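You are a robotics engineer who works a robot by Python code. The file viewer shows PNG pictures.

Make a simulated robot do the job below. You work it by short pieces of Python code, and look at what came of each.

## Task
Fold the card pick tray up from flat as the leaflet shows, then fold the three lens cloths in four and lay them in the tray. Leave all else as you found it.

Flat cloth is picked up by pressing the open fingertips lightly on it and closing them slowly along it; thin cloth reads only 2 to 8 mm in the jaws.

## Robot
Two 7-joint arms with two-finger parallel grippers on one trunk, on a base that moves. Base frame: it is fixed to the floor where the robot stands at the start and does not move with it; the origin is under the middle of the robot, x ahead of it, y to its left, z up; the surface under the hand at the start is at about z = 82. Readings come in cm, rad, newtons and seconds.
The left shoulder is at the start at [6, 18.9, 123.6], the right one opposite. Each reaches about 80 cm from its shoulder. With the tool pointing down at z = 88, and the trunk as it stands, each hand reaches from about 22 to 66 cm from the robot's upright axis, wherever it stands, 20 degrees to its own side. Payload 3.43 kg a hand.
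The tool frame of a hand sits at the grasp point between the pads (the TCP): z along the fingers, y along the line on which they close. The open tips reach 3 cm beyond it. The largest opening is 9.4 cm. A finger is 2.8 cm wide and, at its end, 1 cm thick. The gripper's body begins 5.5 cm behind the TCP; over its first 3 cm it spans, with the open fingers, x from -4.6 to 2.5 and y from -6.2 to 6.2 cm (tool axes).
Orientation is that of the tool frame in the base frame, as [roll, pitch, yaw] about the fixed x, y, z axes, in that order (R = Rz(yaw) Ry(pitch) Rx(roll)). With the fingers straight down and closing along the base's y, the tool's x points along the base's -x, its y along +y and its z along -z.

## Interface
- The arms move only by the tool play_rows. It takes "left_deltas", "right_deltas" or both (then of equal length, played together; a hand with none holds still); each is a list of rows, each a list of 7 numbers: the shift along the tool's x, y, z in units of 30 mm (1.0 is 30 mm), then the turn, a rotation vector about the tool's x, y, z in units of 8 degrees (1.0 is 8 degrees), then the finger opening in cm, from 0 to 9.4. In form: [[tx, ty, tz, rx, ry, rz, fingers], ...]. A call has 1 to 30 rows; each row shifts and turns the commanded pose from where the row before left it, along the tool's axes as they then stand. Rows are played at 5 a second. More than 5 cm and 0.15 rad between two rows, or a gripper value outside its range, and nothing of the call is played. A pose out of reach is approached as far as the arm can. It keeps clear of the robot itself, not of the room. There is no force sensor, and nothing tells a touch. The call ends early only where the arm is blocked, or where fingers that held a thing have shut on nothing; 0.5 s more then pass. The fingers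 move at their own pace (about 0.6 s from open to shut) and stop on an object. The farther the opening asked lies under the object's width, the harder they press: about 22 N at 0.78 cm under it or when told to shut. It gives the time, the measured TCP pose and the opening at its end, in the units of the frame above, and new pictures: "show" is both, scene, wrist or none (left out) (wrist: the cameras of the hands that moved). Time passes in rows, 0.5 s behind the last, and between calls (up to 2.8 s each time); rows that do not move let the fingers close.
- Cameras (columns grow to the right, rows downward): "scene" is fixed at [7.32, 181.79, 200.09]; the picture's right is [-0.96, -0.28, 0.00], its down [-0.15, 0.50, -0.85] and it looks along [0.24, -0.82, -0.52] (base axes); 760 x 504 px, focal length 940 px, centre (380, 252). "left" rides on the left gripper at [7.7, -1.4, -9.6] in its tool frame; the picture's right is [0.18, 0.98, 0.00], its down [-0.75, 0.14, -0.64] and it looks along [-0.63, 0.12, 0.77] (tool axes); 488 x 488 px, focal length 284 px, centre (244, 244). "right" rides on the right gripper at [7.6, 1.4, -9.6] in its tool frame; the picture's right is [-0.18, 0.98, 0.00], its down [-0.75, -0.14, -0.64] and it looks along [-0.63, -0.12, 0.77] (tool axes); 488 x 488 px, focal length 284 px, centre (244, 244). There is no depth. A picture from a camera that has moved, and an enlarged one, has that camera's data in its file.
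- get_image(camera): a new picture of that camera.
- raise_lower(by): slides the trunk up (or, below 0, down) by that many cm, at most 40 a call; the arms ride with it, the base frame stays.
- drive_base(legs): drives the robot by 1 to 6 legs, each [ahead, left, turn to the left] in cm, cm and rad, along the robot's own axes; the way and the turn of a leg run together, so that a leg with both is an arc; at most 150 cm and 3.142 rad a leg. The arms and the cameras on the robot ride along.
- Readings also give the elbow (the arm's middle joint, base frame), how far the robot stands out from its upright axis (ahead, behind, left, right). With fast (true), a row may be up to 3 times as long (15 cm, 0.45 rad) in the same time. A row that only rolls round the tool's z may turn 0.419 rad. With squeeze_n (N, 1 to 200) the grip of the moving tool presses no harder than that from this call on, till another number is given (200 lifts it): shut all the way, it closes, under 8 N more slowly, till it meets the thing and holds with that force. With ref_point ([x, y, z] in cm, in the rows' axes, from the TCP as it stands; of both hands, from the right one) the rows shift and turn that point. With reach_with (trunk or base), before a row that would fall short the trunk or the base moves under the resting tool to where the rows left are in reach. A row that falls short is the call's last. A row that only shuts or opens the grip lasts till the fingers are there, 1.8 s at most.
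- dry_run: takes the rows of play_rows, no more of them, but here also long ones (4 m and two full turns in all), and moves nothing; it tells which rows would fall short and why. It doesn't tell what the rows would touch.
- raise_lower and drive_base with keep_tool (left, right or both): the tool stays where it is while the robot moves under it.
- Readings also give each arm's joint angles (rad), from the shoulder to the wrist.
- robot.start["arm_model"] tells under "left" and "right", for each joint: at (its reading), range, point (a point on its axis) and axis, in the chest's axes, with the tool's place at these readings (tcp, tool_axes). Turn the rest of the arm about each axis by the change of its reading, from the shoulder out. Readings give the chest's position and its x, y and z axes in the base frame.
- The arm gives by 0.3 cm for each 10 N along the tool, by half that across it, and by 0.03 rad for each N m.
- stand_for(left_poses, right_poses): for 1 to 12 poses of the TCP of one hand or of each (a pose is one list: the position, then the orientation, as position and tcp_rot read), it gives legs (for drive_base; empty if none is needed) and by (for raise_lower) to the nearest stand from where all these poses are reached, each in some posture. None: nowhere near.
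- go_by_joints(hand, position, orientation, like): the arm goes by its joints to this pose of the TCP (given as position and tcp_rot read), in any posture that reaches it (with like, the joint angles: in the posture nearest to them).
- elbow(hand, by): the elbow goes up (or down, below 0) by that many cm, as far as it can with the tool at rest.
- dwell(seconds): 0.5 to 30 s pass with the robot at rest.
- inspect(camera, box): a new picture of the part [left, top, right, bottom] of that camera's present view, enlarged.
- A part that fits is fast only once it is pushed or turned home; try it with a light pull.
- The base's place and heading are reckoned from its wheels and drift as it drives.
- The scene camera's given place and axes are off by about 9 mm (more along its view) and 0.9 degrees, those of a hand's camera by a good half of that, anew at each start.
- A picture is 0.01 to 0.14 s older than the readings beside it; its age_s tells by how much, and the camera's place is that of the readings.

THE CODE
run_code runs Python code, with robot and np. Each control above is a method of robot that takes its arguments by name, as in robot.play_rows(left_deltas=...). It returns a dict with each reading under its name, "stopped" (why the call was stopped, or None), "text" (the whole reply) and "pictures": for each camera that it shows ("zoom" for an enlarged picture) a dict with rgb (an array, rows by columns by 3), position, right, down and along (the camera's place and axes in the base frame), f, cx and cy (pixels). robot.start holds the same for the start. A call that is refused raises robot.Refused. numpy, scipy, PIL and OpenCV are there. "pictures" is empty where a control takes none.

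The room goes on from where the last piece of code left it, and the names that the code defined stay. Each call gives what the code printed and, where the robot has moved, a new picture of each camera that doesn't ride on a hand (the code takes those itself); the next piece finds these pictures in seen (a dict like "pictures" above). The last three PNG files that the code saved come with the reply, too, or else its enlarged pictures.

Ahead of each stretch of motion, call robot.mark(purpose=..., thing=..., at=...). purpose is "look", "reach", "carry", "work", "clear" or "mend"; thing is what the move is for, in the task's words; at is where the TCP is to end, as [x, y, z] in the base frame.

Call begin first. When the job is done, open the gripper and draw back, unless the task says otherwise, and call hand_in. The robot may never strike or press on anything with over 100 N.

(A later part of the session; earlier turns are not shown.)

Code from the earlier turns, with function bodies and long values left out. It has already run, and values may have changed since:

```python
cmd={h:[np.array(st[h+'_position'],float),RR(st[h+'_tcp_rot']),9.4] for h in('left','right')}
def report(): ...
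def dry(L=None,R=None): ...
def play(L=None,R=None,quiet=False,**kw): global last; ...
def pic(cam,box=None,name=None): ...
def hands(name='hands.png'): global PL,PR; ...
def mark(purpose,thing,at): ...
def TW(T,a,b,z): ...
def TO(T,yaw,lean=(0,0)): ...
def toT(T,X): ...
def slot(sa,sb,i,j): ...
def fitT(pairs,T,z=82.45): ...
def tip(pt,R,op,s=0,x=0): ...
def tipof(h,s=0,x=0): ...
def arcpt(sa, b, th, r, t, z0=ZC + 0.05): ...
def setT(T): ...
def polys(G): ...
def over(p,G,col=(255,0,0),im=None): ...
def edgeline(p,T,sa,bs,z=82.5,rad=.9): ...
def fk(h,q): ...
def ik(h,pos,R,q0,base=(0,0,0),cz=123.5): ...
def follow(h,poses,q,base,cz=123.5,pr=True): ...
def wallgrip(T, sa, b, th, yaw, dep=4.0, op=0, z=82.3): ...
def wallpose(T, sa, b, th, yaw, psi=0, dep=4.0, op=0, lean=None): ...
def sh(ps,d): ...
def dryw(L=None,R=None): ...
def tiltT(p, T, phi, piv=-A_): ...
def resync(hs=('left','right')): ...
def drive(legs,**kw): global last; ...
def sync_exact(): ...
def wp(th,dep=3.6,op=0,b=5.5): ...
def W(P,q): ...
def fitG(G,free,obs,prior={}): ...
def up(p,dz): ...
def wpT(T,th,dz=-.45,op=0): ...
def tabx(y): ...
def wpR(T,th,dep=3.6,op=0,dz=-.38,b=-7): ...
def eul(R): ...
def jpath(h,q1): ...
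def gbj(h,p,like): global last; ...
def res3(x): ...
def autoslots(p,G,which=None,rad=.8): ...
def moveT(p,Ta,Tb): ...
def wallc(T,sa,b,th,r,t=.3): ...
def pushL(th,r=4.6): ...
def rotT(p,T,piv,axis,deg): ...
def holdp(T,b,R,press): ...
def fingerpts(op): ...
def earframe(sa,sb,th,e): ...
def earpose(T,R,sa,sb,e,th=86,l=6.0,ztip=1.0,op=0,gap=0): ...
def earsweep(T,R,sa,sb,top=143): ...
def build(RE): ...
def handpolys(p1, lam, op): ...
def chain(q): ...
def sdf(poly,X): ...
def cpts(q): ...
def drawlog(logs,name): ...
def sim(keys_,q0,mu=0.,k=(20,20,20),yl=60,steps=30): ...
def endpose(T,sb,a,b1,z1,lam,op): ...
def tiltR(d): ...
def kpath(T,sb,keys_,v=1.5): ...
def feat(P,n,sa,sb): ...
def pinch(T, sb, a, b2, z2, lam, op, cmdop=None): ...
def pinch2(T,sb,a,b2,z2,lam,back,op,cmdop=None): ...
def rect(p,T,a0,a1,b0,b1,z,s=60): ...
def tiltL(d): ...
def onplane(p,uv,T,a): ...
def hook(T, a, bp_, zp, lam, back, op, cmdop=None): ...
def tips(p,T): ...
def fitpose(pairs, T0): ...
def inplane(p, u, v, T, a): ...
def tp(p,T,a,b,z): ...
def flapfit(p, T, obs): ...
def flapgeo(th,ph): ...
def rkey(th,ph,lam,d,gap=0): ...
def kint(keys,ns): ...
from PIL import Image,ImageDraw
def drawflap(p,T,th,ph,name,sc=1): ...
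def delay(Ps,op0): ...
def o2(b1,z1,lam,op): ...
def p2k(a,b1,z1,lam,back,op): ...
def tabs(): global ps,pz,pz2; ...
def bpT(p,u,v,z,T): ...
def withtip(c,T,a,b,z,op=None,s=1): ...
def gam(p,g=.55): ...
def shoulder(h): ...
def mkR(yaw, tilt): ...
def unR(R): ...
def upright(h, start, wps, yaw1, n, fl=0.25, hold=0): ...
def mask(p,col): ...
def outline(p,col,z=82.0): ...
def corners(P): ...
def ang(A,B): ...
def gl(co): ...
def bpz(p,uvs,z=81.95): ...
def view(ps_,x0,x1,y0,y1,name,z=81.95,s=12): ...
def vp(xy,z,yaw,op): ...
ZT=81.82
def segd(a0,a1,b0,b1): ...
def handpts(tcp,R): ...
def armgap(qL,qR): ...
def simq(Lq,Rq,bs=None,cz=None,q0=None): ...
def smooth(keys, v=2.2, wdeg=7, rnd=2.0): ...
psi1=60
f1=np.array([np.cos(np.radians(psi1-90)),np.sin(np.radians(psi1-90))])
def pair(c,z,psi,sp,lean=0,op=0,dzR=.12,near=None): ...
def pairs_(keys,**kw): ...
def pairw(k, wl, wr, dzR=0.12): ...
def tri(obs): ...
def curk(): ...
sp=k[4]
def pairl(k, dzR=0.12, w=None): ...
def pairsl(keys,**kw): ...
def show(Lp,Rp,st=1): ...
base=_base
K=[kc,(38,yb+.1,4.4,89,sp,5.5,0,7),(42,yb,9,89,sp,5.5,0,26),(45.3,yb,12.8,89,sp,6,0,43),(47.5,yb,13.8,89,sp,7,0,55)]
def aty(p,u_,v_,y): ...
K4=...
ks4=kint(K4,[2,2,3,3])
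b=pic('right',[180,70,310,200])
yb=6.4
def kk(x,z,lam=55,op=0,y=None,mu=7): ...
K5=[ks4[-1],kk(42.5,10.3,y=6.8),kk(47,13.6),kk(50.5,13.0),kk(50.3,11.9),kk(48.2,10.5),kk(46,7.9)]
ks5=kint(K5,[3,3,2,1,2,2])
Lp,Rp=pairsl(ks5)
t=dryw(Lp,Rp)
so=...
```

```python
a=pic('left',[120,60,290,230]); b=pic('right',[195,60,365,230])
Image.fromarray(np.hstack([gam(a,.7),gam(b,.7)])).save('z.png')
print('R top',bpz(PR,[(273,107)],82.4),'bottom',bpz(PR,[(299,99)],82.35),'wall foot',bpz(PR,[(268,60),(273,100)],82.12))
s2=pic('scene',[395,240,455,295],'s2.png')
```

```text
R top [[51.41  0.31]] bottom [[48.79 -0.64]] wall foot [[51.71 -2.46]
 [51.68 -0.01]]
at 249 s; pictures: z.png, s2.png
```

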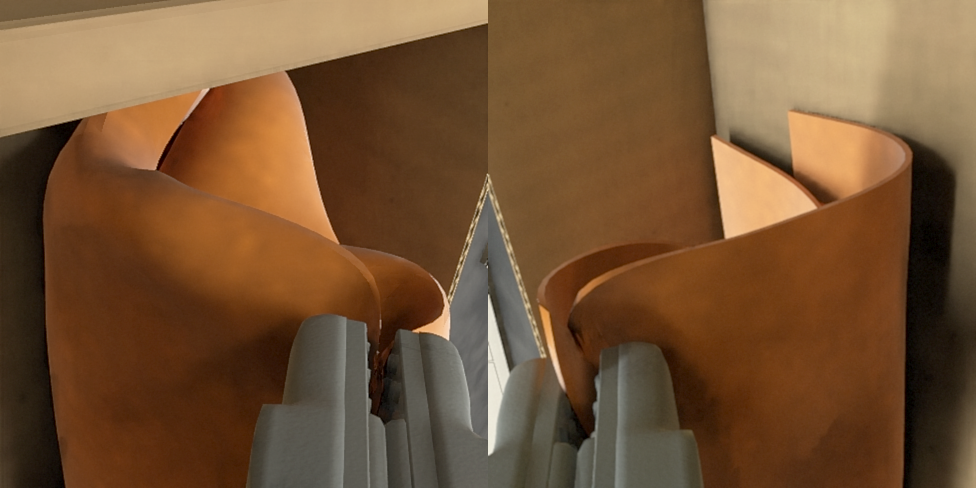

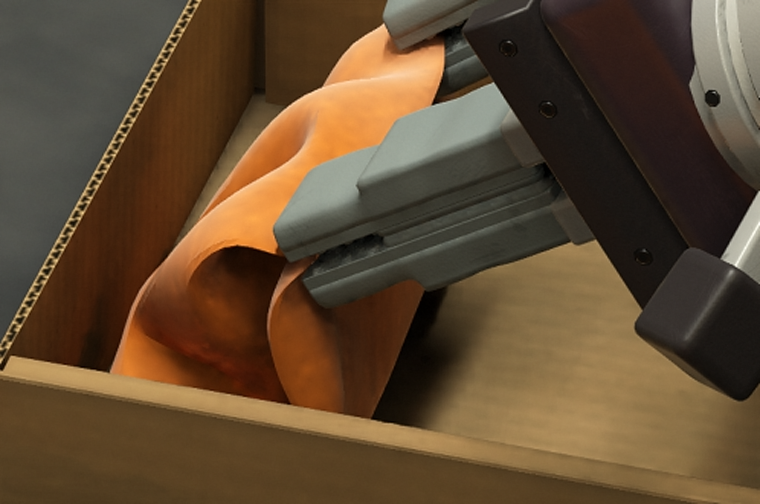

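```python
K6=[ks5[-1],kk(48.6,7.8)]
ks6=kint(K6,[3])
Lp,Rp=pairsl(ks6)
mark('mend','orange lens cloth',Lp[-1][0])
play(Lp,Rp)
hands('h.png')
a=pic('left',[120,60,290,230]); b=pic('right',[195,60,365,230])
Image.fromarray(np.hstack([gam(a,.7),gam(b,.7)])).save('z.png')
s2=pic('scene',[385,230,455,295],'s2.png')
```

```text
left at [46.16 11.68 91.46] meas-cmd [-0.09 -0.1   0.13] rot err deg [-0.1   0.12  0.04] open 0.35 q [-0.28  1.09  0.33  1.61  0.13 -0.85 -1.5 ]
right at [45.92  1.04 91.56] meas-cmd [-0.15 -0.07  0.11] rot err deg [ 0.2  -0.28 -0.25] open 0.45 q [-0.33  0.89  0.75  1.3   0.24 -0.77 -1.54]
t 250.6 chest [-11.76, 5.84, 123.33]
at 251 s; pictures: scene, h.png, z.png, s2.png
```

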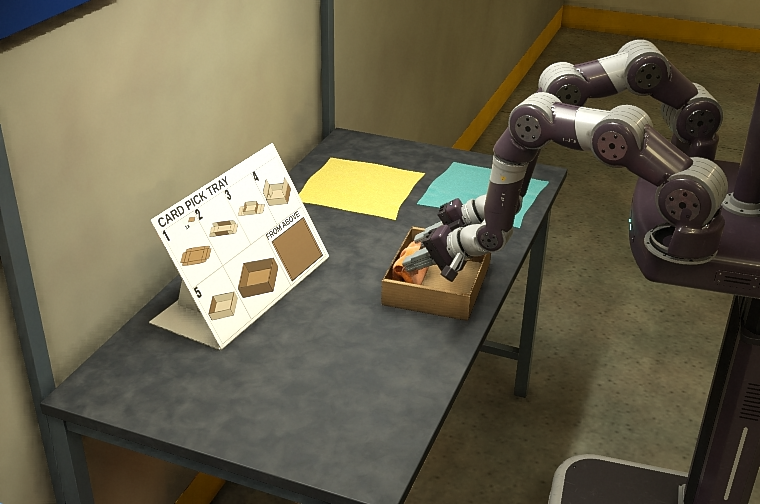

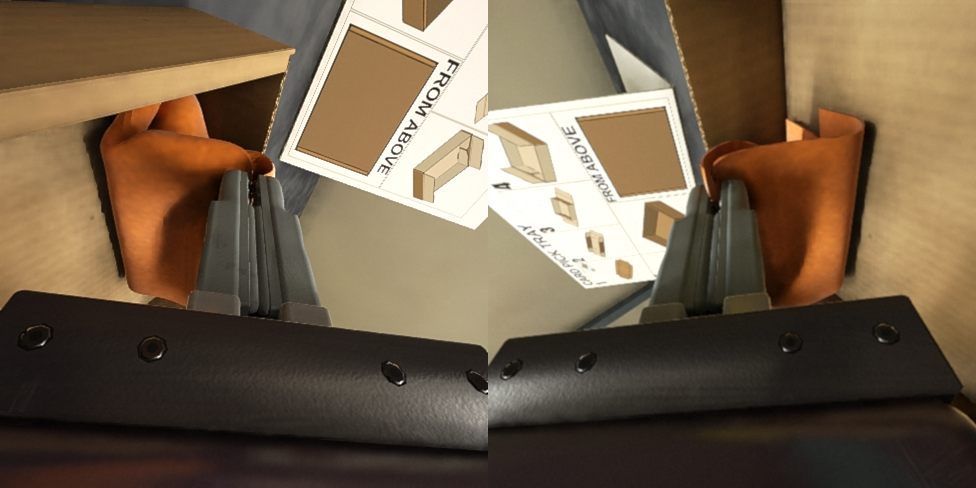

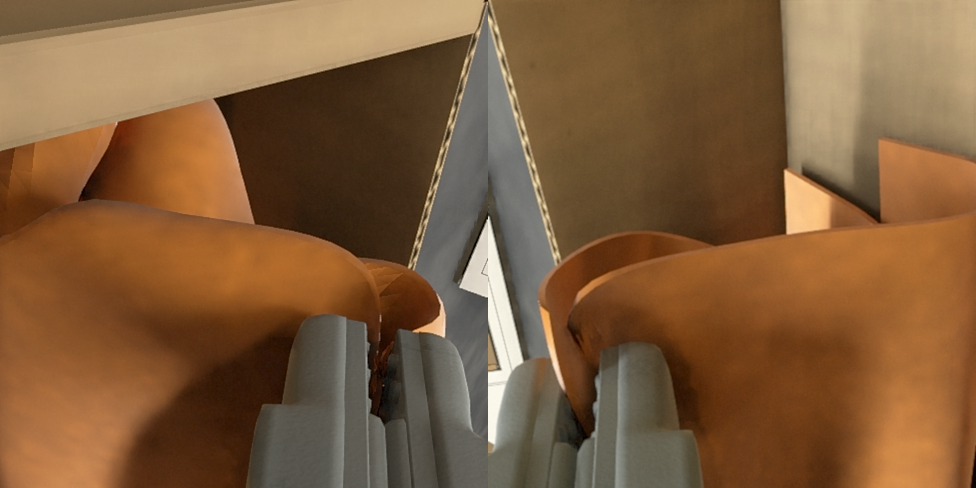

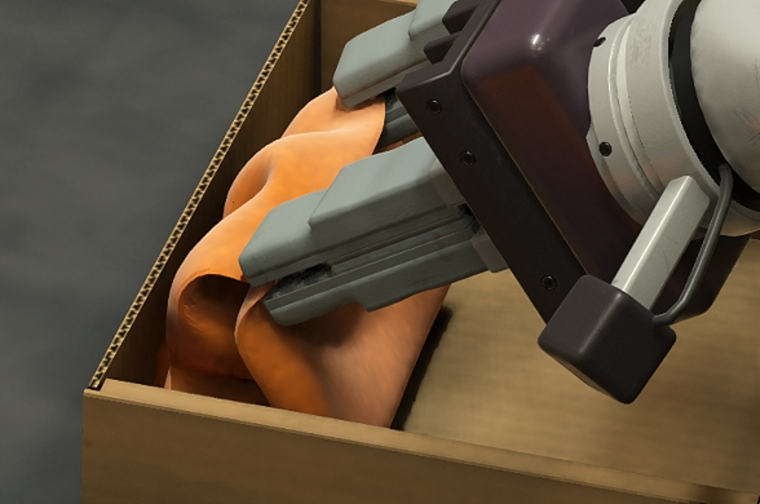

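```python
K7=[ks6[-1],kk(43,6.8),kk(39.2,5.4)]
ks7=kint(K7,[3,3])
Lp,Rp=pairsl(ks7)
def rel(p,op,back,upz=0):
    # open with the lower (near) finger fixed, then draw back along the fingers
    R=p[1]; yv=R[:,1]*np.sign(R[2,1])
    return [p[0]+yv*(op-.4)/2-R[:,2]*back+np.array([0,0,upz]),R,op]
steps=[(.4,0,0),(1.6,.1,.1),(2.8,.4,.15),(3.0,1.6,.3),(3.0,3.2,.5),(3.0,4.4,1.0)]
L2=[rel(Lp[-1],*s) for s in steps]; R2=[rel(Rp[-1],*s) for s in steps]
L2[0][2]=0; R2[0][2]=0
t=dryw(Lp+L2,Rp+R2); print(t); show(Lp+L2,Rp+R2,3)
if 'every row' in t:
    mark('carry','orange lens cloth',Lp[-1][0])
    play(Lp,Rp,quiet=True)
    mark('clear','orange lens cloth',L2[-1][0])
    play(L2[1:],R2[1:])
    hands('h.png')
    so=pic('scene',[360,190,520,330],'s.png')
```

```text
every row is in reach
min gaps 5.1 3.3 5.8 ikerr 0.0
L [[0.14, -0.88], [0.17, -1.01], [0.19, -1.09], [0.19, -1.1]]
R [[0.24, -0.81], [0.26, -0.98], [0.28, -1.07], [0.28, -1.08]]
left at [33.94 12.26 93.72] meas-cmd [-0.09 -0.1   0.22] rot err deg [-0.03  0.23  0.04] open 2.94 q [-0.39  0.87  0.55  1.97  0.2  -1.2  -1.43]
right at [33.6   0.53 93.71] meas-cmd [-0.23 -0.09  0.09] rot err deg [ 0.08 -0.23 -0.25] open 2.85 q [-0.47  0.61  0.97  1.66  0.32 -1.07 -1.44]
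t 253.7 chest [-11.86, 5.83, 123.33]
at 254 s; pictures: scene, h.png, s.png
```

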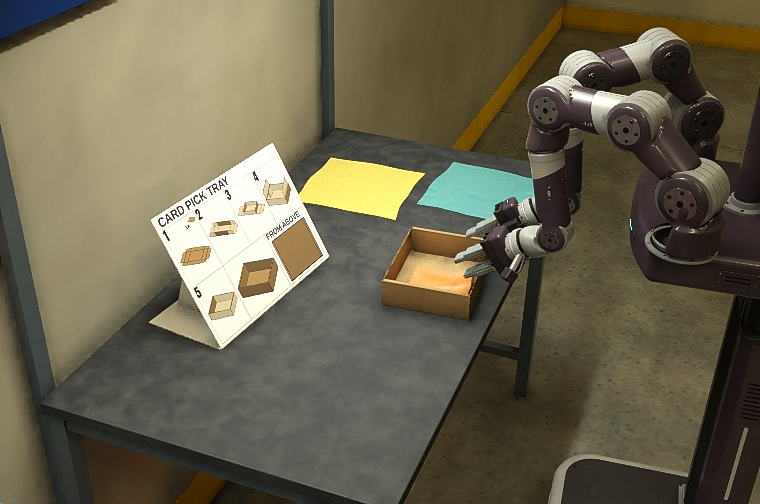

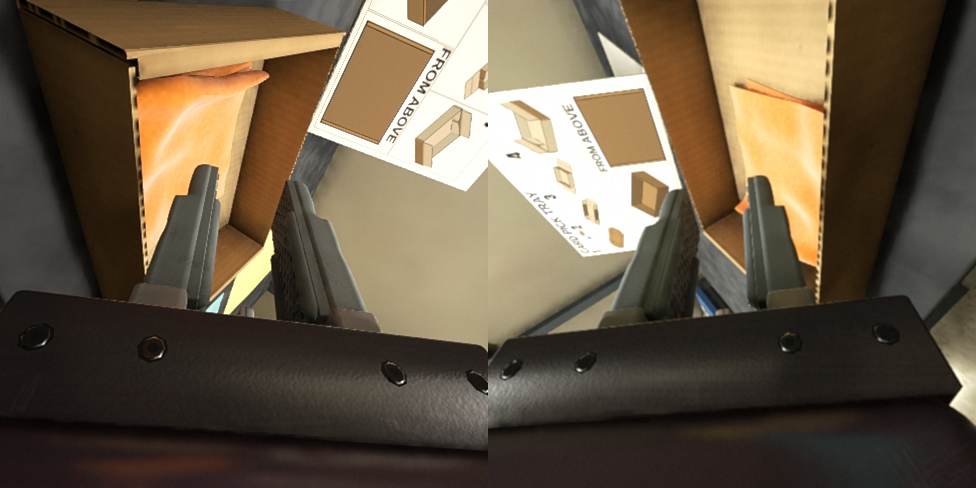

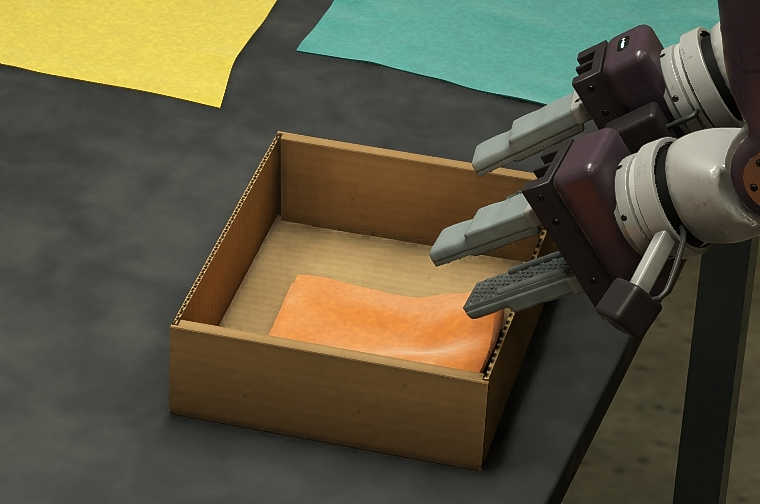

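```python
a=pic('left',[130,30,290,190]); b=pic('right',[210,50,370,210])
Image.fromarray(np.hstack([gam(a,1.3),gam(b,1.3)])).save('z.png')
print('R top',bpz(PR,[(243,85)],82.6),'bottom',bpz(PR,[(260,80)],82.35))
print('L top',bpz(PL,[(269,75)],83),'bottom',bpz(PL,[(251,63)],82.5))
print('scene',bpz(so,[(297,275),(269,333)],82.6),bpz(so,[(500,305),(482,370)],83.5))
```

```text
R top [[47.94 -0.24]] bottom [[45.73 -0.81]]
L top [[51.78 12.21]] bottom [[49.28 13.3 ]]
scene [[49.18  0.06]
 [49.17  7.29]] [[35.61  1.  ]
 [35.2   8.67]]
at 254 s; pictures: z.png
```

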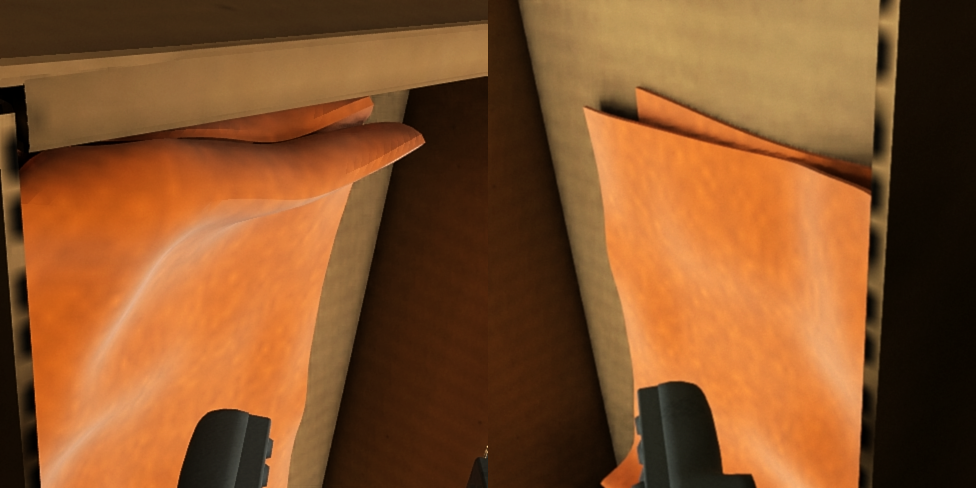

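```python
def zp(p,box,u_,v_,W_=488): s=(box[2]-box[0])/W_; return box[0]+u_*s,box[1]+v_*s
print('L-side top tip',tri([(a,424,141),(b,602-488,483)]))
print('R-side top corner',tri([(b,584-488,107),(so,297,275)]))
for z in (82.4,82.8,83.2,83.6): print(z,'L bottom tip',bpz(a,[(372,99),(366,123)],z).round(1).tolist(),'L top edge',bpz(a,[(350,186),(320,280),(300,440)],z).round(1).tolist(),'R top edge',bpz(b,[(96,107),(118,250),(145,370)],z).round(1).tolist())
print('wall foot L',bpz(a,[(408,90),(327,485)],82.12),'wall foot R',bpz(b,[(30,0),(125,470)],82.12))
```

```text
L-side top tip [49.15 12.99  2.62]
R-side top corner [49.08 -0.03  0.49]
82.4 L bottom tip [[49.6, 13.3], [49.5, 12.7]] L top edge [[49.2, 11.1], [48.5, 8.5], [48.9, 2.5]] R top edge [[48.5, -0.1], [48.8, 4.3], [48.5, 8.7]]
82.8 L bottom tip [[48.9, 13.5], [48.9, 12.9]] L top edge [[48.6, 11.3], [47.9, 8.8], [48.3, 3.0]] R top edge [[47.9, -0.3], [48.1, 3.9], [47.9, 8.2]]
83.2 L bottom tip [[48.3, 13.7], [48.2, 13.1]] L top edge [[48.0, 11.6], [47.3, 9.1], [47.7, 3.5]] R top edge [[47.2, -0.5], [47.5, 3.6], [47.2, 7.7]]
83.6 L bottom tip [[47.7, 13.9], [47.6, 13.3]] L top edge [[47.4, 11.8], [46.7, 9.5], [47.1, 3.9]] R top edge [[46.6, -0.8], [46.9, 3.2], [46.6, 7.3]]
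wall foot L [[51.81 13.17]
 [51.81 -1.19]] wall foot R [[51.39 -2.5 ]
 [52.12 15.34]]
at 254 s; pictures: none, as the robot has not moved
```

```python
bx,by,bh=base()
hl=[np.array([bx+45.8,by+8.8,99.8]),None,4.6]; hr=[np.array([bx+42.4,by-14.8,99.9]),None,4.6]
Lp=upright('left',cmd['left'],[hl],-97.8,11,fl=.3); Rp=upright('right',cmd['right'],[hr],82.2,11,fl=.3)
t=dryw(Lp,Rp); print(t); show(Lp,Rp)
print([np.round(p[0]+3*p[1][:,2]-[0,0,ZT],1).tolist() for p in Rp])
```

```text
every row is in reach
min gaps 7.5 5.4 8.2 ikerr 0.0
L [[0.14, -1.18], [0.08, -1.17], [0.02, -0.98], [-0.0, -0.78], [-0.0, -0.58], [-0.0, -0.38], [-0.0, -0.18], [-0.05, -0.0], [0.0, 0.2], [0.0, 0.39], [0.0, 0.57]]
R [[0.21, -1.09], [0.12, -1.11], [0.03, -0.97], [-0.0, -0.8], [-0.0, -0.62], [-0.0, -0.44], [-0.0, -0.25], [-0.01, -0.07], [0.0, 0.11], [0.0, 0.29], [0.0, 0.46]]
[[36.1, 0.6, 10.4], [35.7, -0.3, 11.0], [35.1, -1.2, 11.4], [34.6, -2.2, 11.8], [34.0, -3.2, 12.2], [33.4, -4.3, 12.7], [32.8, -5.3, 13.1], [32.2, -6.4, 13.7], [31.6, -7.4, 14.2], [30.9, -8.4, 14.8], [30.4, -8.9, 15.1]]
at 254 s; pictures: scene
```

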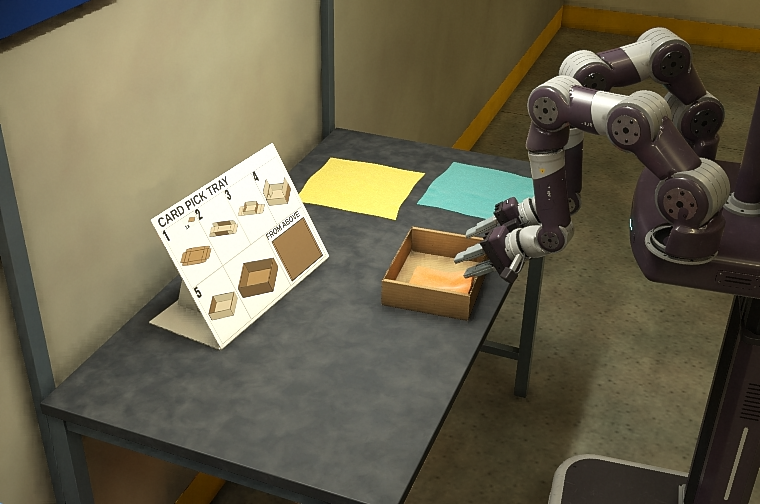

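```python
mark('clear','orange lens cloth',Lp[-1][0])
play(Lp,Rp)
hands('h.png')
so=pic('scene',[370,210,510,330],'s.png')
```

```text
left at [33.73 14.57 99.96] meas-cmd [-0.11 -0.14  0.16] rot err deg [0.2  0.18 0.08] open 4.54 q [-0.25  0.74  0.11  1.8  -0.01  0.49 -1.45]
right at [30.18 -8.98 99.96] meas-cmd [-0.26 -0.09  0.06] rot err deg [ 0.14 -0.23 -0.29] open 4.54 q [-0.12  0.45  0.52  1.76  0.    0.41 -1.32]
t 256.4 chest [-11.8, 5.81, 123.34]
at 256 s; pictures: scene, h.png, s.png
```

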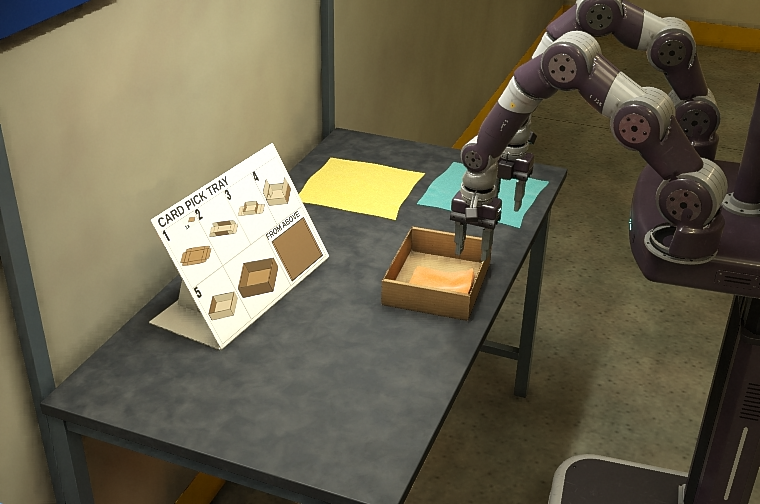

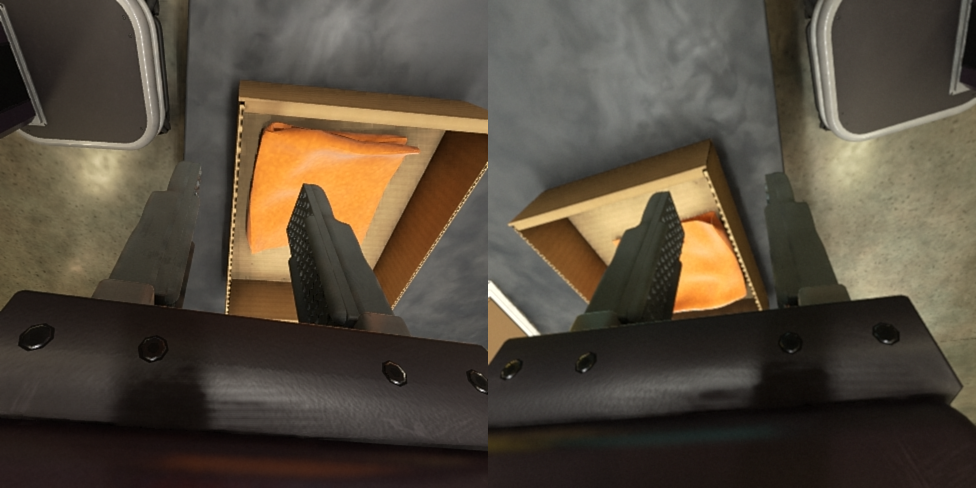

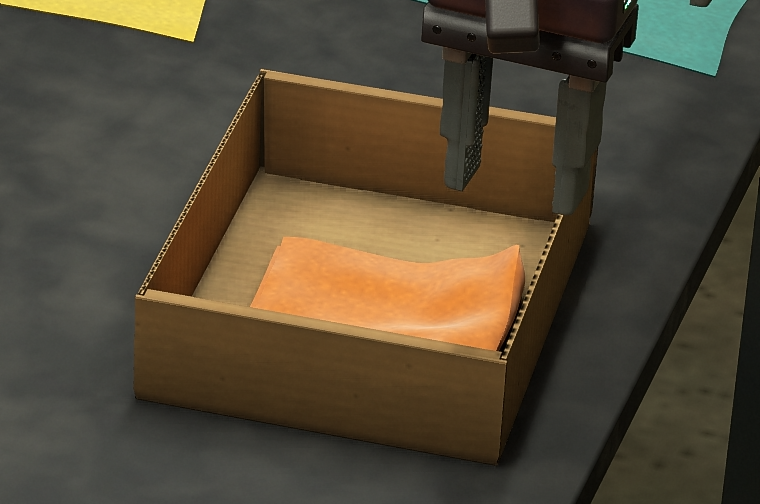

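```python
a=pic('left',[230,90,430,290]); b=pic('right',[110,170,290,350])
Image.fromarray(np.hstack([gam(a,1.3),gam(b,1.3)])).save('z.png')
```

```text
at 256 s; pictures: z.png
```

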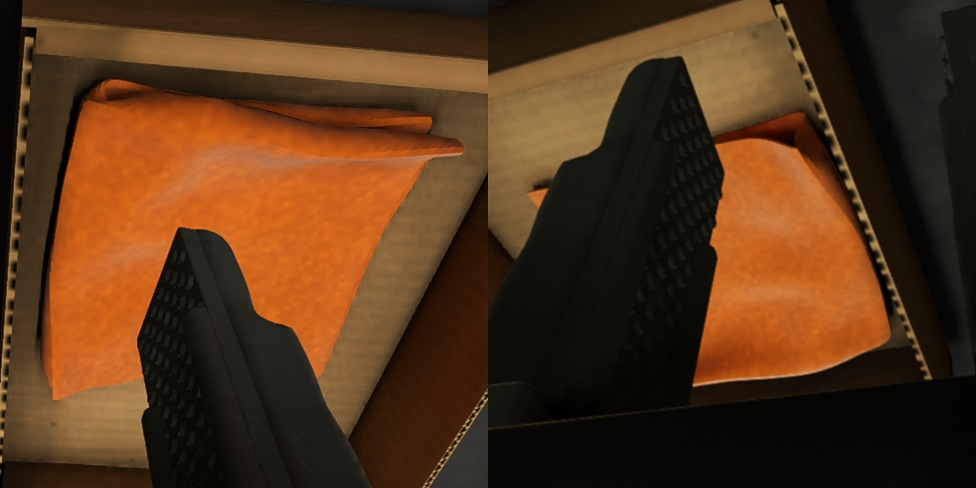

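```python
mark('reach','teal lens cloth',np.array([42.8,-31.2,99.8]))
r=drive([[9.0,-45.6,0]])
resync(); report(); print(base())
hands('h.png')
```

```text
None [-2.72, -39.69, 0.001] [51.0, 26.0, 27.0, 26.0]
left at [ 42.88 -30.69  99.93] meas-cmd [-0.06  0.    0.1 ] rot err deg [0. 0. 0.] open 4.54 q [-0.25  0.74  0.11  1.79 -0.01  0.49 -1.45]
right at [ 39.53 -54.2   99.93] meas-cmd [-0.06  0.    0.1 ] rot err deg [0. 0. 0.] open 4.54 q [-0.12  0.45  0.52  1.75  0.    0.41 -1.32]
t 259.6 chest [-2.58, -39.67, 123.34]
(-2.72, -39.69, 0.001)
at 260 s; pictures: scene, h.png
```

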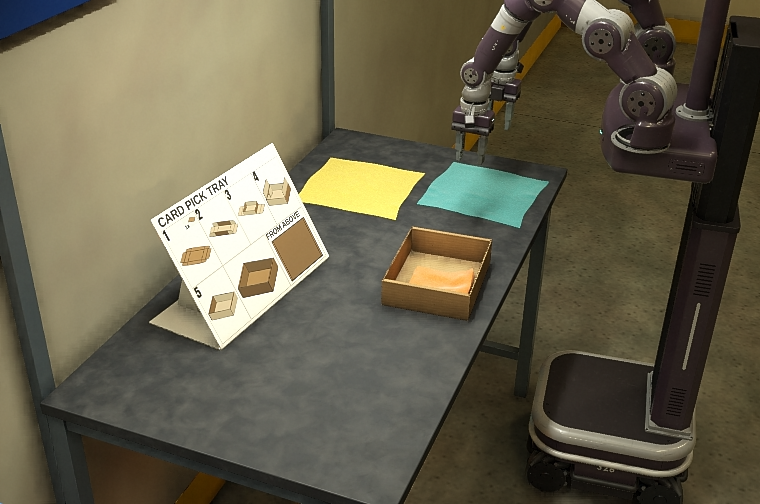

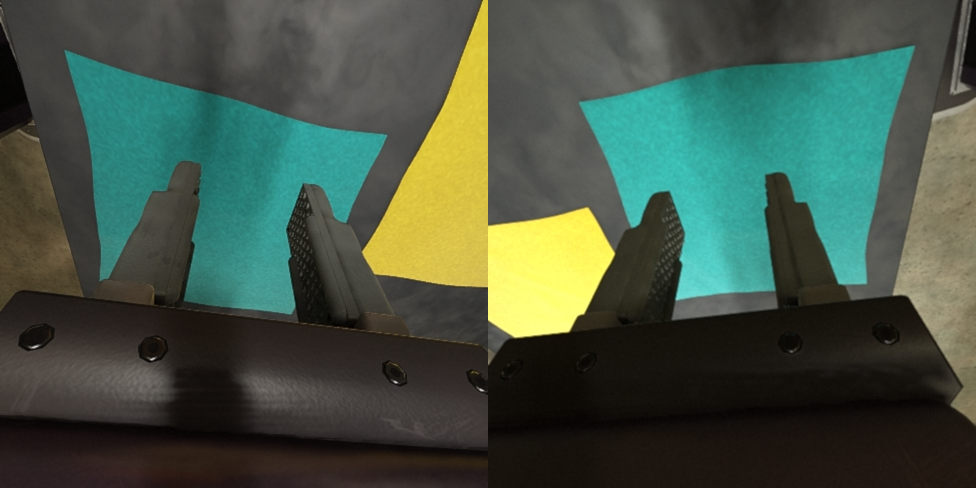

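```python
cl=bpz(PL,[(65,50),(387,135),(238,100)]); cr=bpz(PR,[(427,45),(91,102),(245,67),(378,284)])
print(np.round(cl,2).tolist(),np.round(cr,2).tolist())
view([PL,PR],22,62,-63,-23,'o.png')
```

```text
[[28.27, -26.94], [56.07, -31.69], [42.06, -29.63]] [[23.7, -54.76], [51.7, -59.59], [37.86, -57.85], [28.05, -26.61]]
at 260 s; pictures: o.png
```

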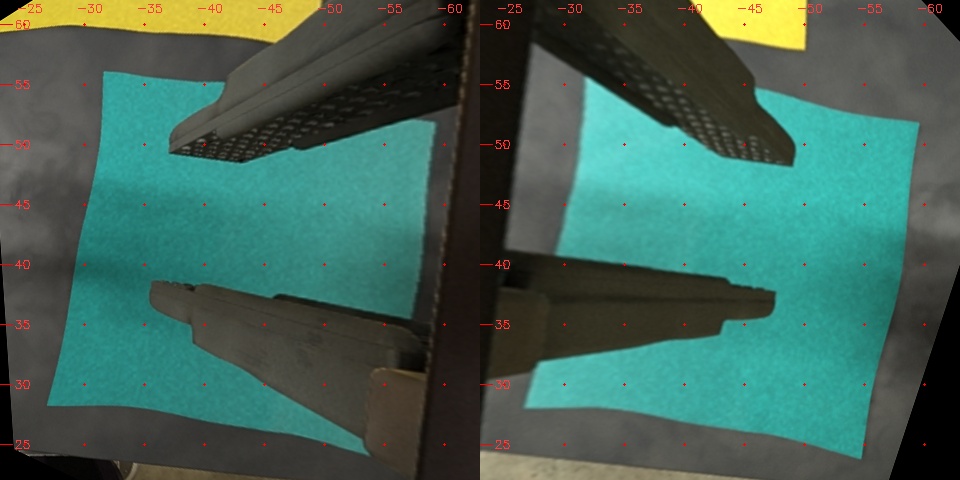

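```python
Ct=np.array([39.85,-43.75]); psit=80.9; spt=24.0
k=curk(); print(np.round(k,2))
ks=smooth([(*k,0,4.6),(*Ct,1.4,psit,spt,0,4.6)],v=3.4,rnd=0)+[(*Ct,z,psit,spt,0,4.6) for z in (.6,.15,-.16)]
Lp,Rp=pairs_(ks); t=dryw(Lp,Rp); print(len(Lp),t)
if 'every row' in t:
    mark('reach','teal lens cloth',Lp[-1][0])
    play(Lp,Rp)
    hands('h.png')
```

```text
[ 41.27 -42.44  15.01  81.94  23.74]
9 every row is in reach
left at [ 41.66 -31.83  84.92] meas-cmd [-0.09  0.07  0.26] rot err deg [ 0.15  0.18 -0.23] open 4.54 q [-0.29  1.1   0.22  1.58 -0.    0.24 -1.45]
right at [ 37.88 -55.57  85.06] meas-cmd [-0.07  0.03  0.28] rot err deg [-0.13 -0.07 -0.08] open 4.54 q [-0.08  0.83  0.65  1.54 -0.02  0.12 -1.3 ]
t 261.7 chest [-2.64, -39.6, 123.37]
at 262 s; pictures: scene, h.png
```

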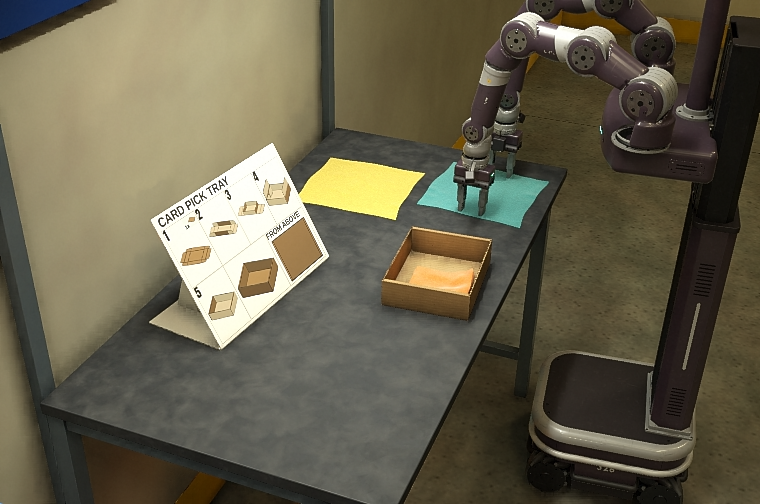

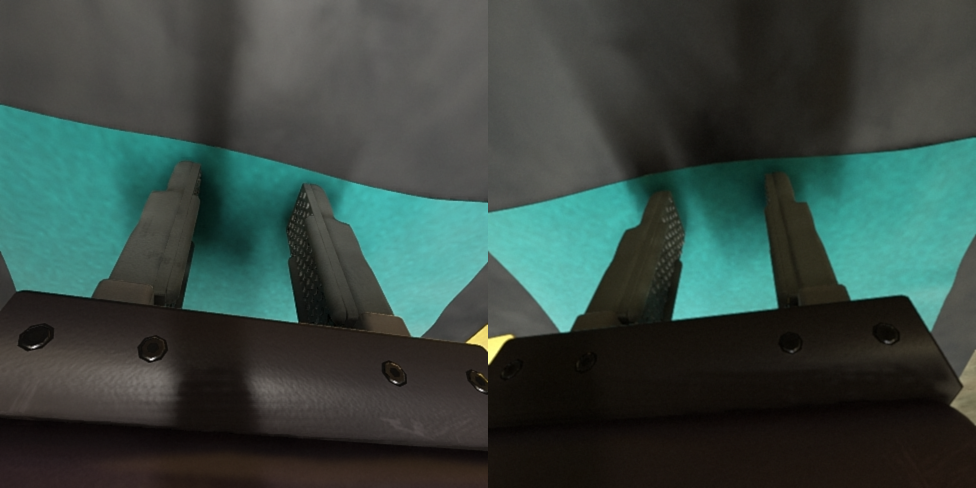

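```python
ops=[3.9,3.2,2.5,1.9,1.3,0]
Lp,Rp=pairs_([(*Ct,-.16,psit,spt,0,o) for o in ops])
mark('work','teal lens cloth',Lp[-1][0])
play(Lp,Rp)
hands('h.png')
```

```text
left at [ 41.68 -31.84  84.92] meas-cmd [-0.07  0.06  0.26] rot err deg [ 0.18  0.06 -0.11] open 0.5 q [-0.29  1.1   0.22  1.58 -0.02  0.23 -1.43]
right at [ 37.89 -55.56  85.04] meas-cmd [-0.06  0.04  0.26] rot err deg [-0.1   0.11 -0.19] open 0.45 q [-0.08  0.83  0.64  1.54 -0.01  0.12 -1.31]
t 268.9 chest [-2.64, -39.62, 123.35]
at 269 s; pictures: scene, h.png
```

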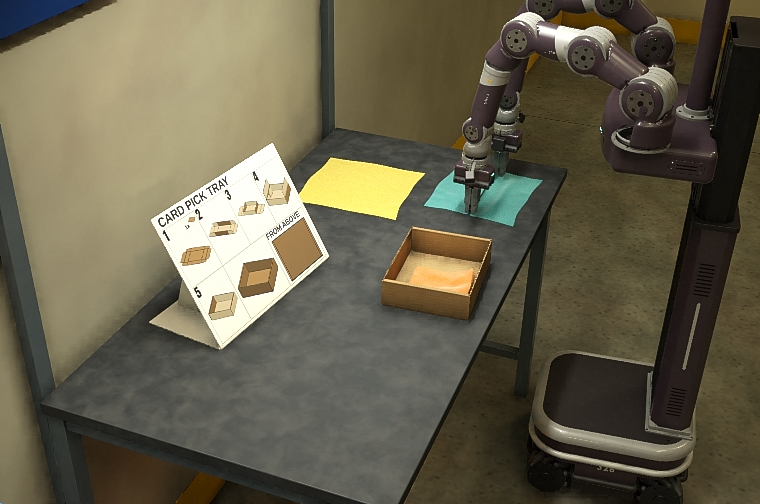

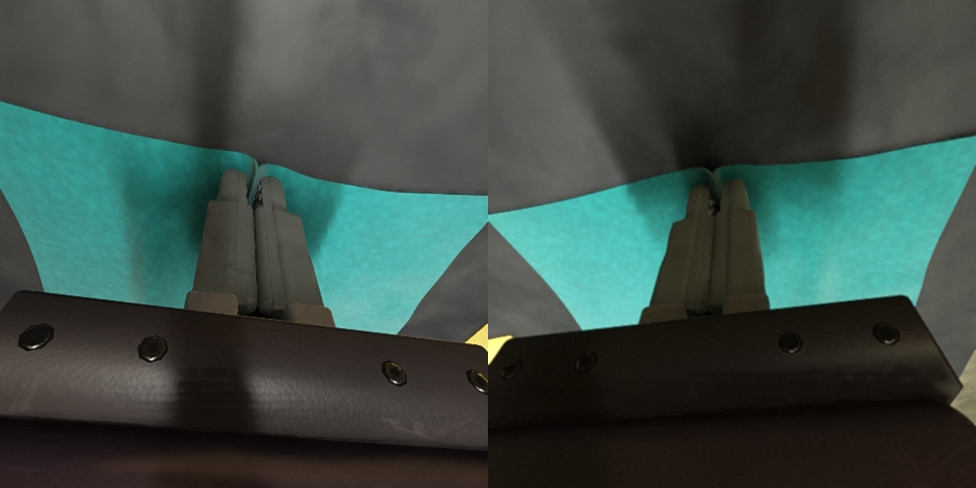

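```python
S1=np.array([41.9,-39.5]); E1=S1-6*f1; H1=E1+15.7*f1
ks=smooth([(*Ct,-.16,psit,spt,0,0),(*Ct,4,psit,spt,0,0),(*(Ct+[2.5,0]),13.2,psit-2,spt,0,0),(*(Ct+[5.5,-.2]),15,psit-9,spt,0,0),(*H1,14.7,psi1,spt,0,0)],v=2.3,rnd=2)
Lp,Rp=pairs_(ks); t=dryw(Lp,Rp); print(len(Lp),t)
if 'every row' in t:
    mark('work','teal lens cloth',Lp[-1][0])
    play(Lp,Rp)
    hands('h.png')
    so=pic('scene',[400,100,560,240],'s.png')
```

```text
12 every row is in reach
left at [ 56.22 -33.9   99.7 ] meas-cmd [-0.08  0.06  0.18] rot err deg [ 0.1  -0.16  0.22] open 0.26 q [-0.25  1.18 -0.06  1.08 -0.01  0.94 -1.84]
right at [ 44.19 -54.71  99.79] meas-cmd [-0.11  0.03  0.15] rot err deg [ 0.05 -0.26 -0.03] open 0.26 q [-0.09  0.57  0.45  1.58  0.    0.53 -0.95]
t 271.9 chest [-2.59, -39.61, 123.35]
at 272 s; pictures: scene, h.png, s.png
```

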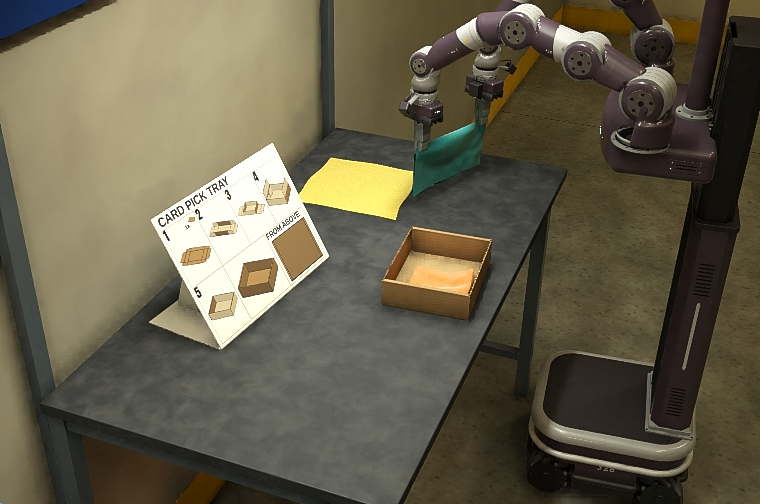

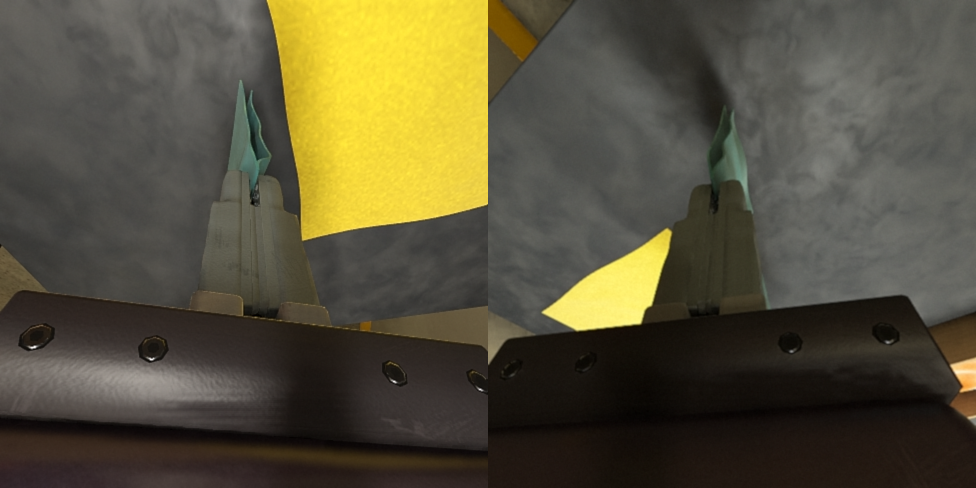

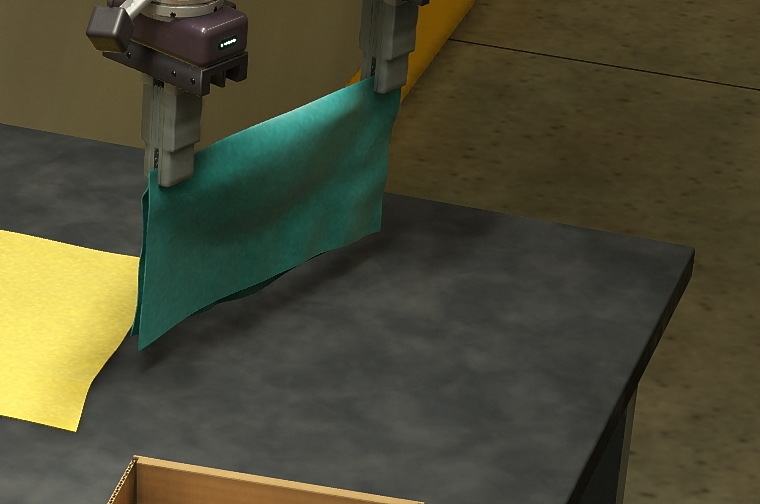

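```python
def lay1(E1,H1,sp_):
    ks=smooth([(*H1,14.7,psi1,sp_,0,0),(*(H1-2.3*f1),13.0,psi1,sp_,0,0),(*(E1+.8*f1),1.3,psi1,sp_,0,0),(*E1,.9,psi1,sp_,0,0)],v=2.0,rnd=1)
    k2=[(*E1,.9,psi1,sp_,0,2.4),(*(E1-.4*f1),1.2,psi1,sp_,0,4.6),(*(E1-.8*f1),2.6,psi1,sp_,0,5.0),(*(E1-.8*f1),5,psi1,sp_,0,5.0)]
    return pairs_(ks),pairs_(k2)
(Lp,Rp),(L2,R2)=lay1(E1,H1,spt); t=dryw(Lp+L2,Rp+R2); print(t)
if 'every row' in t:
    mark('work','teal lens cloth',Lp[-1][0]); play(Lp,Rp,quiet=True)
    mark('clear','teal lens cloth',L2[-1][0]); play(L2,R2)
    hands('h.png')
    so=pic('scene',[410,130,570,240],'s.png')
```

```text
every row is in reach
left at [ 41.9  -25.6   89.96] meas-cmd [-0.11  0.11  0.14] rot err deg [ 0.05  0.08 -0.18] open 4.98 q [-0.13  0.93  0.23  1.72 -0.    0.26 -1.97]
right at [ 29.89 -46.42  90.21] meas-cmd [-0.12  0.07  0.27] rot err deg [-0.    0.11  0.02] open 4.98 q [-0.42  0.48  0.86  1.73 -0.01  0.08 -0.62]
t 278.6 chest [-2.6, -39.53, 123.12]
at 279 s; pictures: scene, h.png, s.png
```

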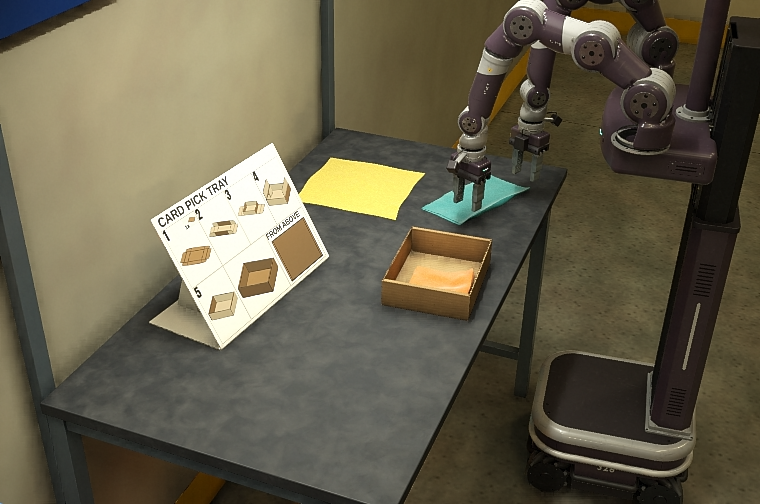

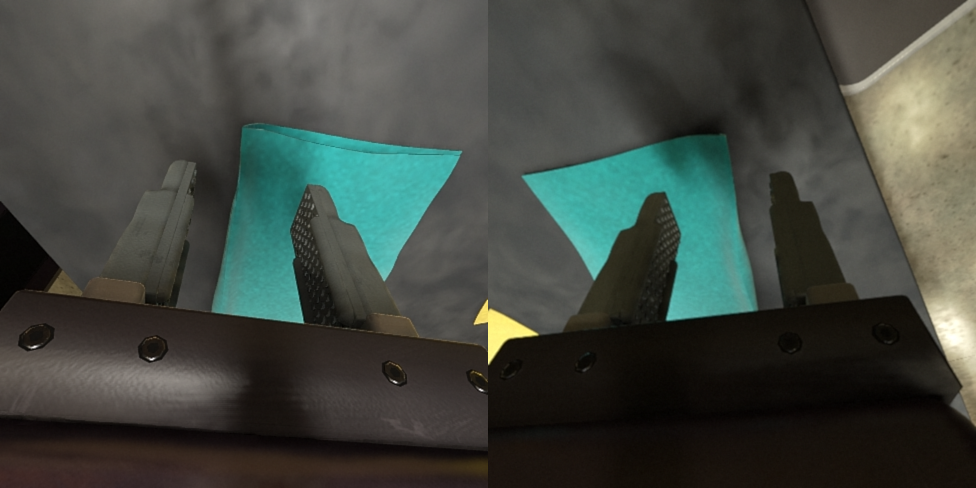

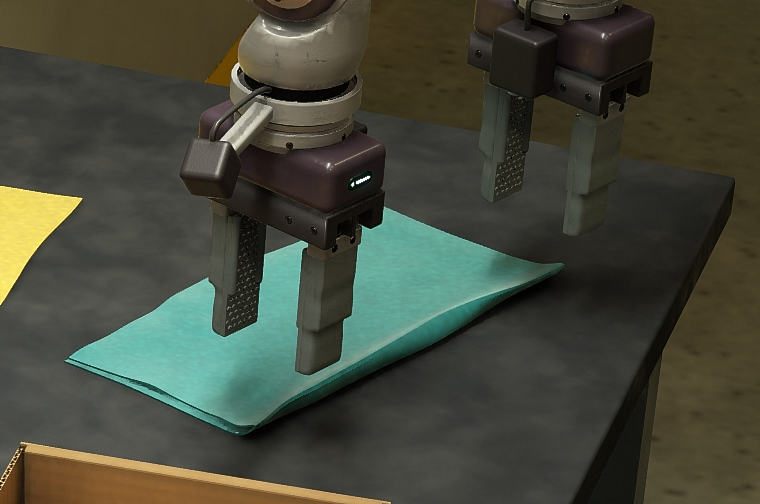

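```python
def strip(oL,cL,oR,cR):
    oL=bpz(PL,[oL],82.1)[0]; cL=bpz(PL,[cL],82.4)[0]; oR=bpz(PR,[oR],82.1)[0]; cR=bpz(PR,[cR],82.4)[0]
    d=(oL-oR)+(cL-cR); a_=np.degrees(np.arctan2(d[1],d[0])); d/=np.linalg.norm(d)
    om=(oL+oR)/2; cm=(cL+cR)/2
    print(np.round([oL,cL,oR,cR],2).tolist(),'dir',round(a_,1),'open mid',np.round(om,2),'closed mid',np.round(cm,2),'width',round(np.linalg.norm(om-cm),2))
    return om,cm,d,a_
om,cm,d_,a_=strip((462,151),(242,127),(34,175),(237,134))
# orange: open mid (51.95,47.3), closed mid (39.95,53.65), pinch centre (45.55,50.75)
e_=np.array([-d_[1],d_[0]]); S2=(om+cm)/2+.45*e_+.75*d_; psi2=a_+90.6; print(S2,psi2)
def tohover2(k0,S2,psi2):
    ks=smooth([k0,(*S2,6,135,13.5,0,5.0)],v=3.5,wdeg=7.4,rnd=0)[:-1]
    ks+=kint([ks[-1],(*S2,3.6,psi2,9.9,6,5.0)],[4])
    return pairs_(ks,near=1)
Lp,Rp=tohover2((*(E1-.8*f1),5,psi1,spt,0,5.0),S2,psi2); t=dryw(Lp,Rp); print(t); show(Lp,Rp,3)
if 'every row' in t:
    mark('reach','teal lens cloth',Lp[-1][0]); play(Lp,Rp)
    hands('h.png')
    view([PL,PR],24,60,-59,-19,'o.png',z=82.15,s=12)
```

```text
[[54.29, -29.25], [42.29, -23.56], [40.7, -54.65], [28.53, -47.94]] dir 61.2 open mid [ 47.5  -41.95] closed mid [ 35.41 -35.75] width 13.59
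[ 41.42 -37.97] 151.80409732222142
every row is in reach
min gaps 5.2 2.8 5.2 ikerr 0.0
L [[0.0, 0.28], [0.0, 0.25], [0.0, 0.22], [0.0, 0.23], [0.0, 0.16]]
R [[0.01, 0.09], [0.0, 0.23], [0.0, 0.39], [0.0, 0.54], [0.08, 0.64]]
left at [ 36.56 -35.38  88.55] meas-cmd [-0.21  0.13  0.15] rot err deg [-0.01 -0.05  0.06] open 4.98 q [-0.42  0.87  0.34  1.84  0.12 -0.02 -0.2 ]
right at [ 46.   -40.34  88.69] meas-cmd [-0.06  0.12  0.17] rot err deg [-0.15  0.16  0.14] open 4.98 q [-0.36  1.01  0.47  1.07  0.12  0.67 -2.38]
t 282.0 chest [-2.56, -39.56, 123.13]
at 282 s; pictures: scene, h.png, o.png
```

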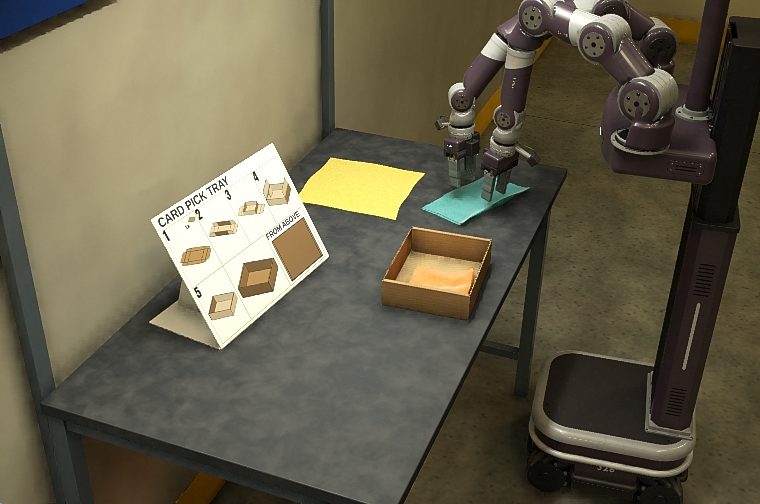

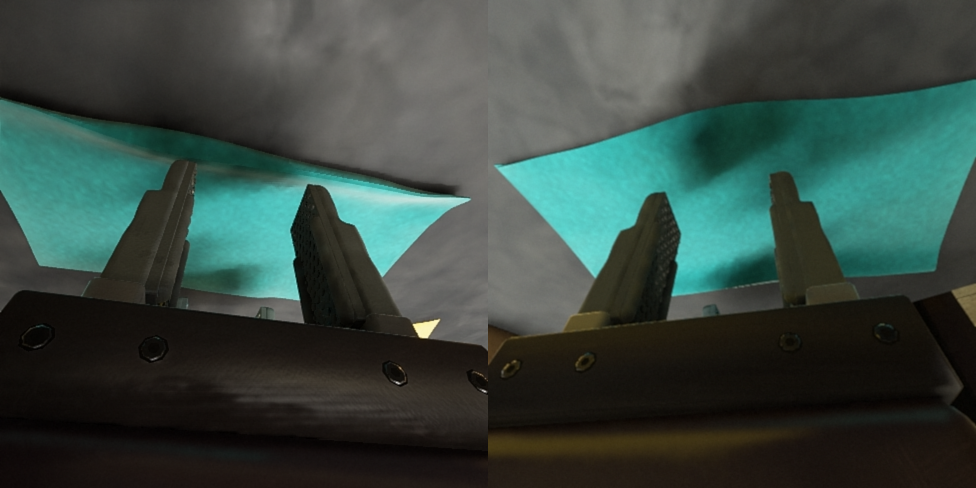

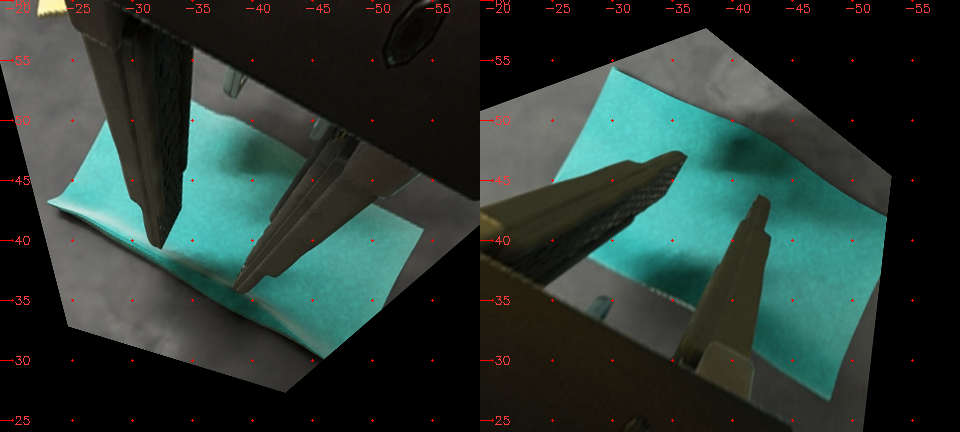

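```python
Lp,Rp=pairs_([(*S2,z,psi2,9.9,6,5.0) for z in (2.3,1.1,.4,-.05)],near=1,dzR=-.05); print(dryw(Lp,Rp))
mark('reach','teal lens cloth',Lp[-1][0]); play(Lp,Rp)
hands('h.png')
```

```text
every row is in reach
left at [ 36.56 -35.47  85.07] meas-cmd [-0.21  0.04  0.32] rot err deg [ 0.06 -0.16 -0.1 ] open 4.96 q [-0.42  0.96  0.39  1.73  0.06 -0.05 -0.13]
right at [ 45.97 -40.39  85.12] meas-cmd [-0.09  0.07  0.42] rot err deg [-0.07  0.06 -0.1 ] open 4.98 q [-0.36  1.12  0.46  0.99  0.13  0.64 -2.39]
t 283.2 chest [-2.68, -39.58, 123.15]
at 283 s; pictures: scene, h.png
```

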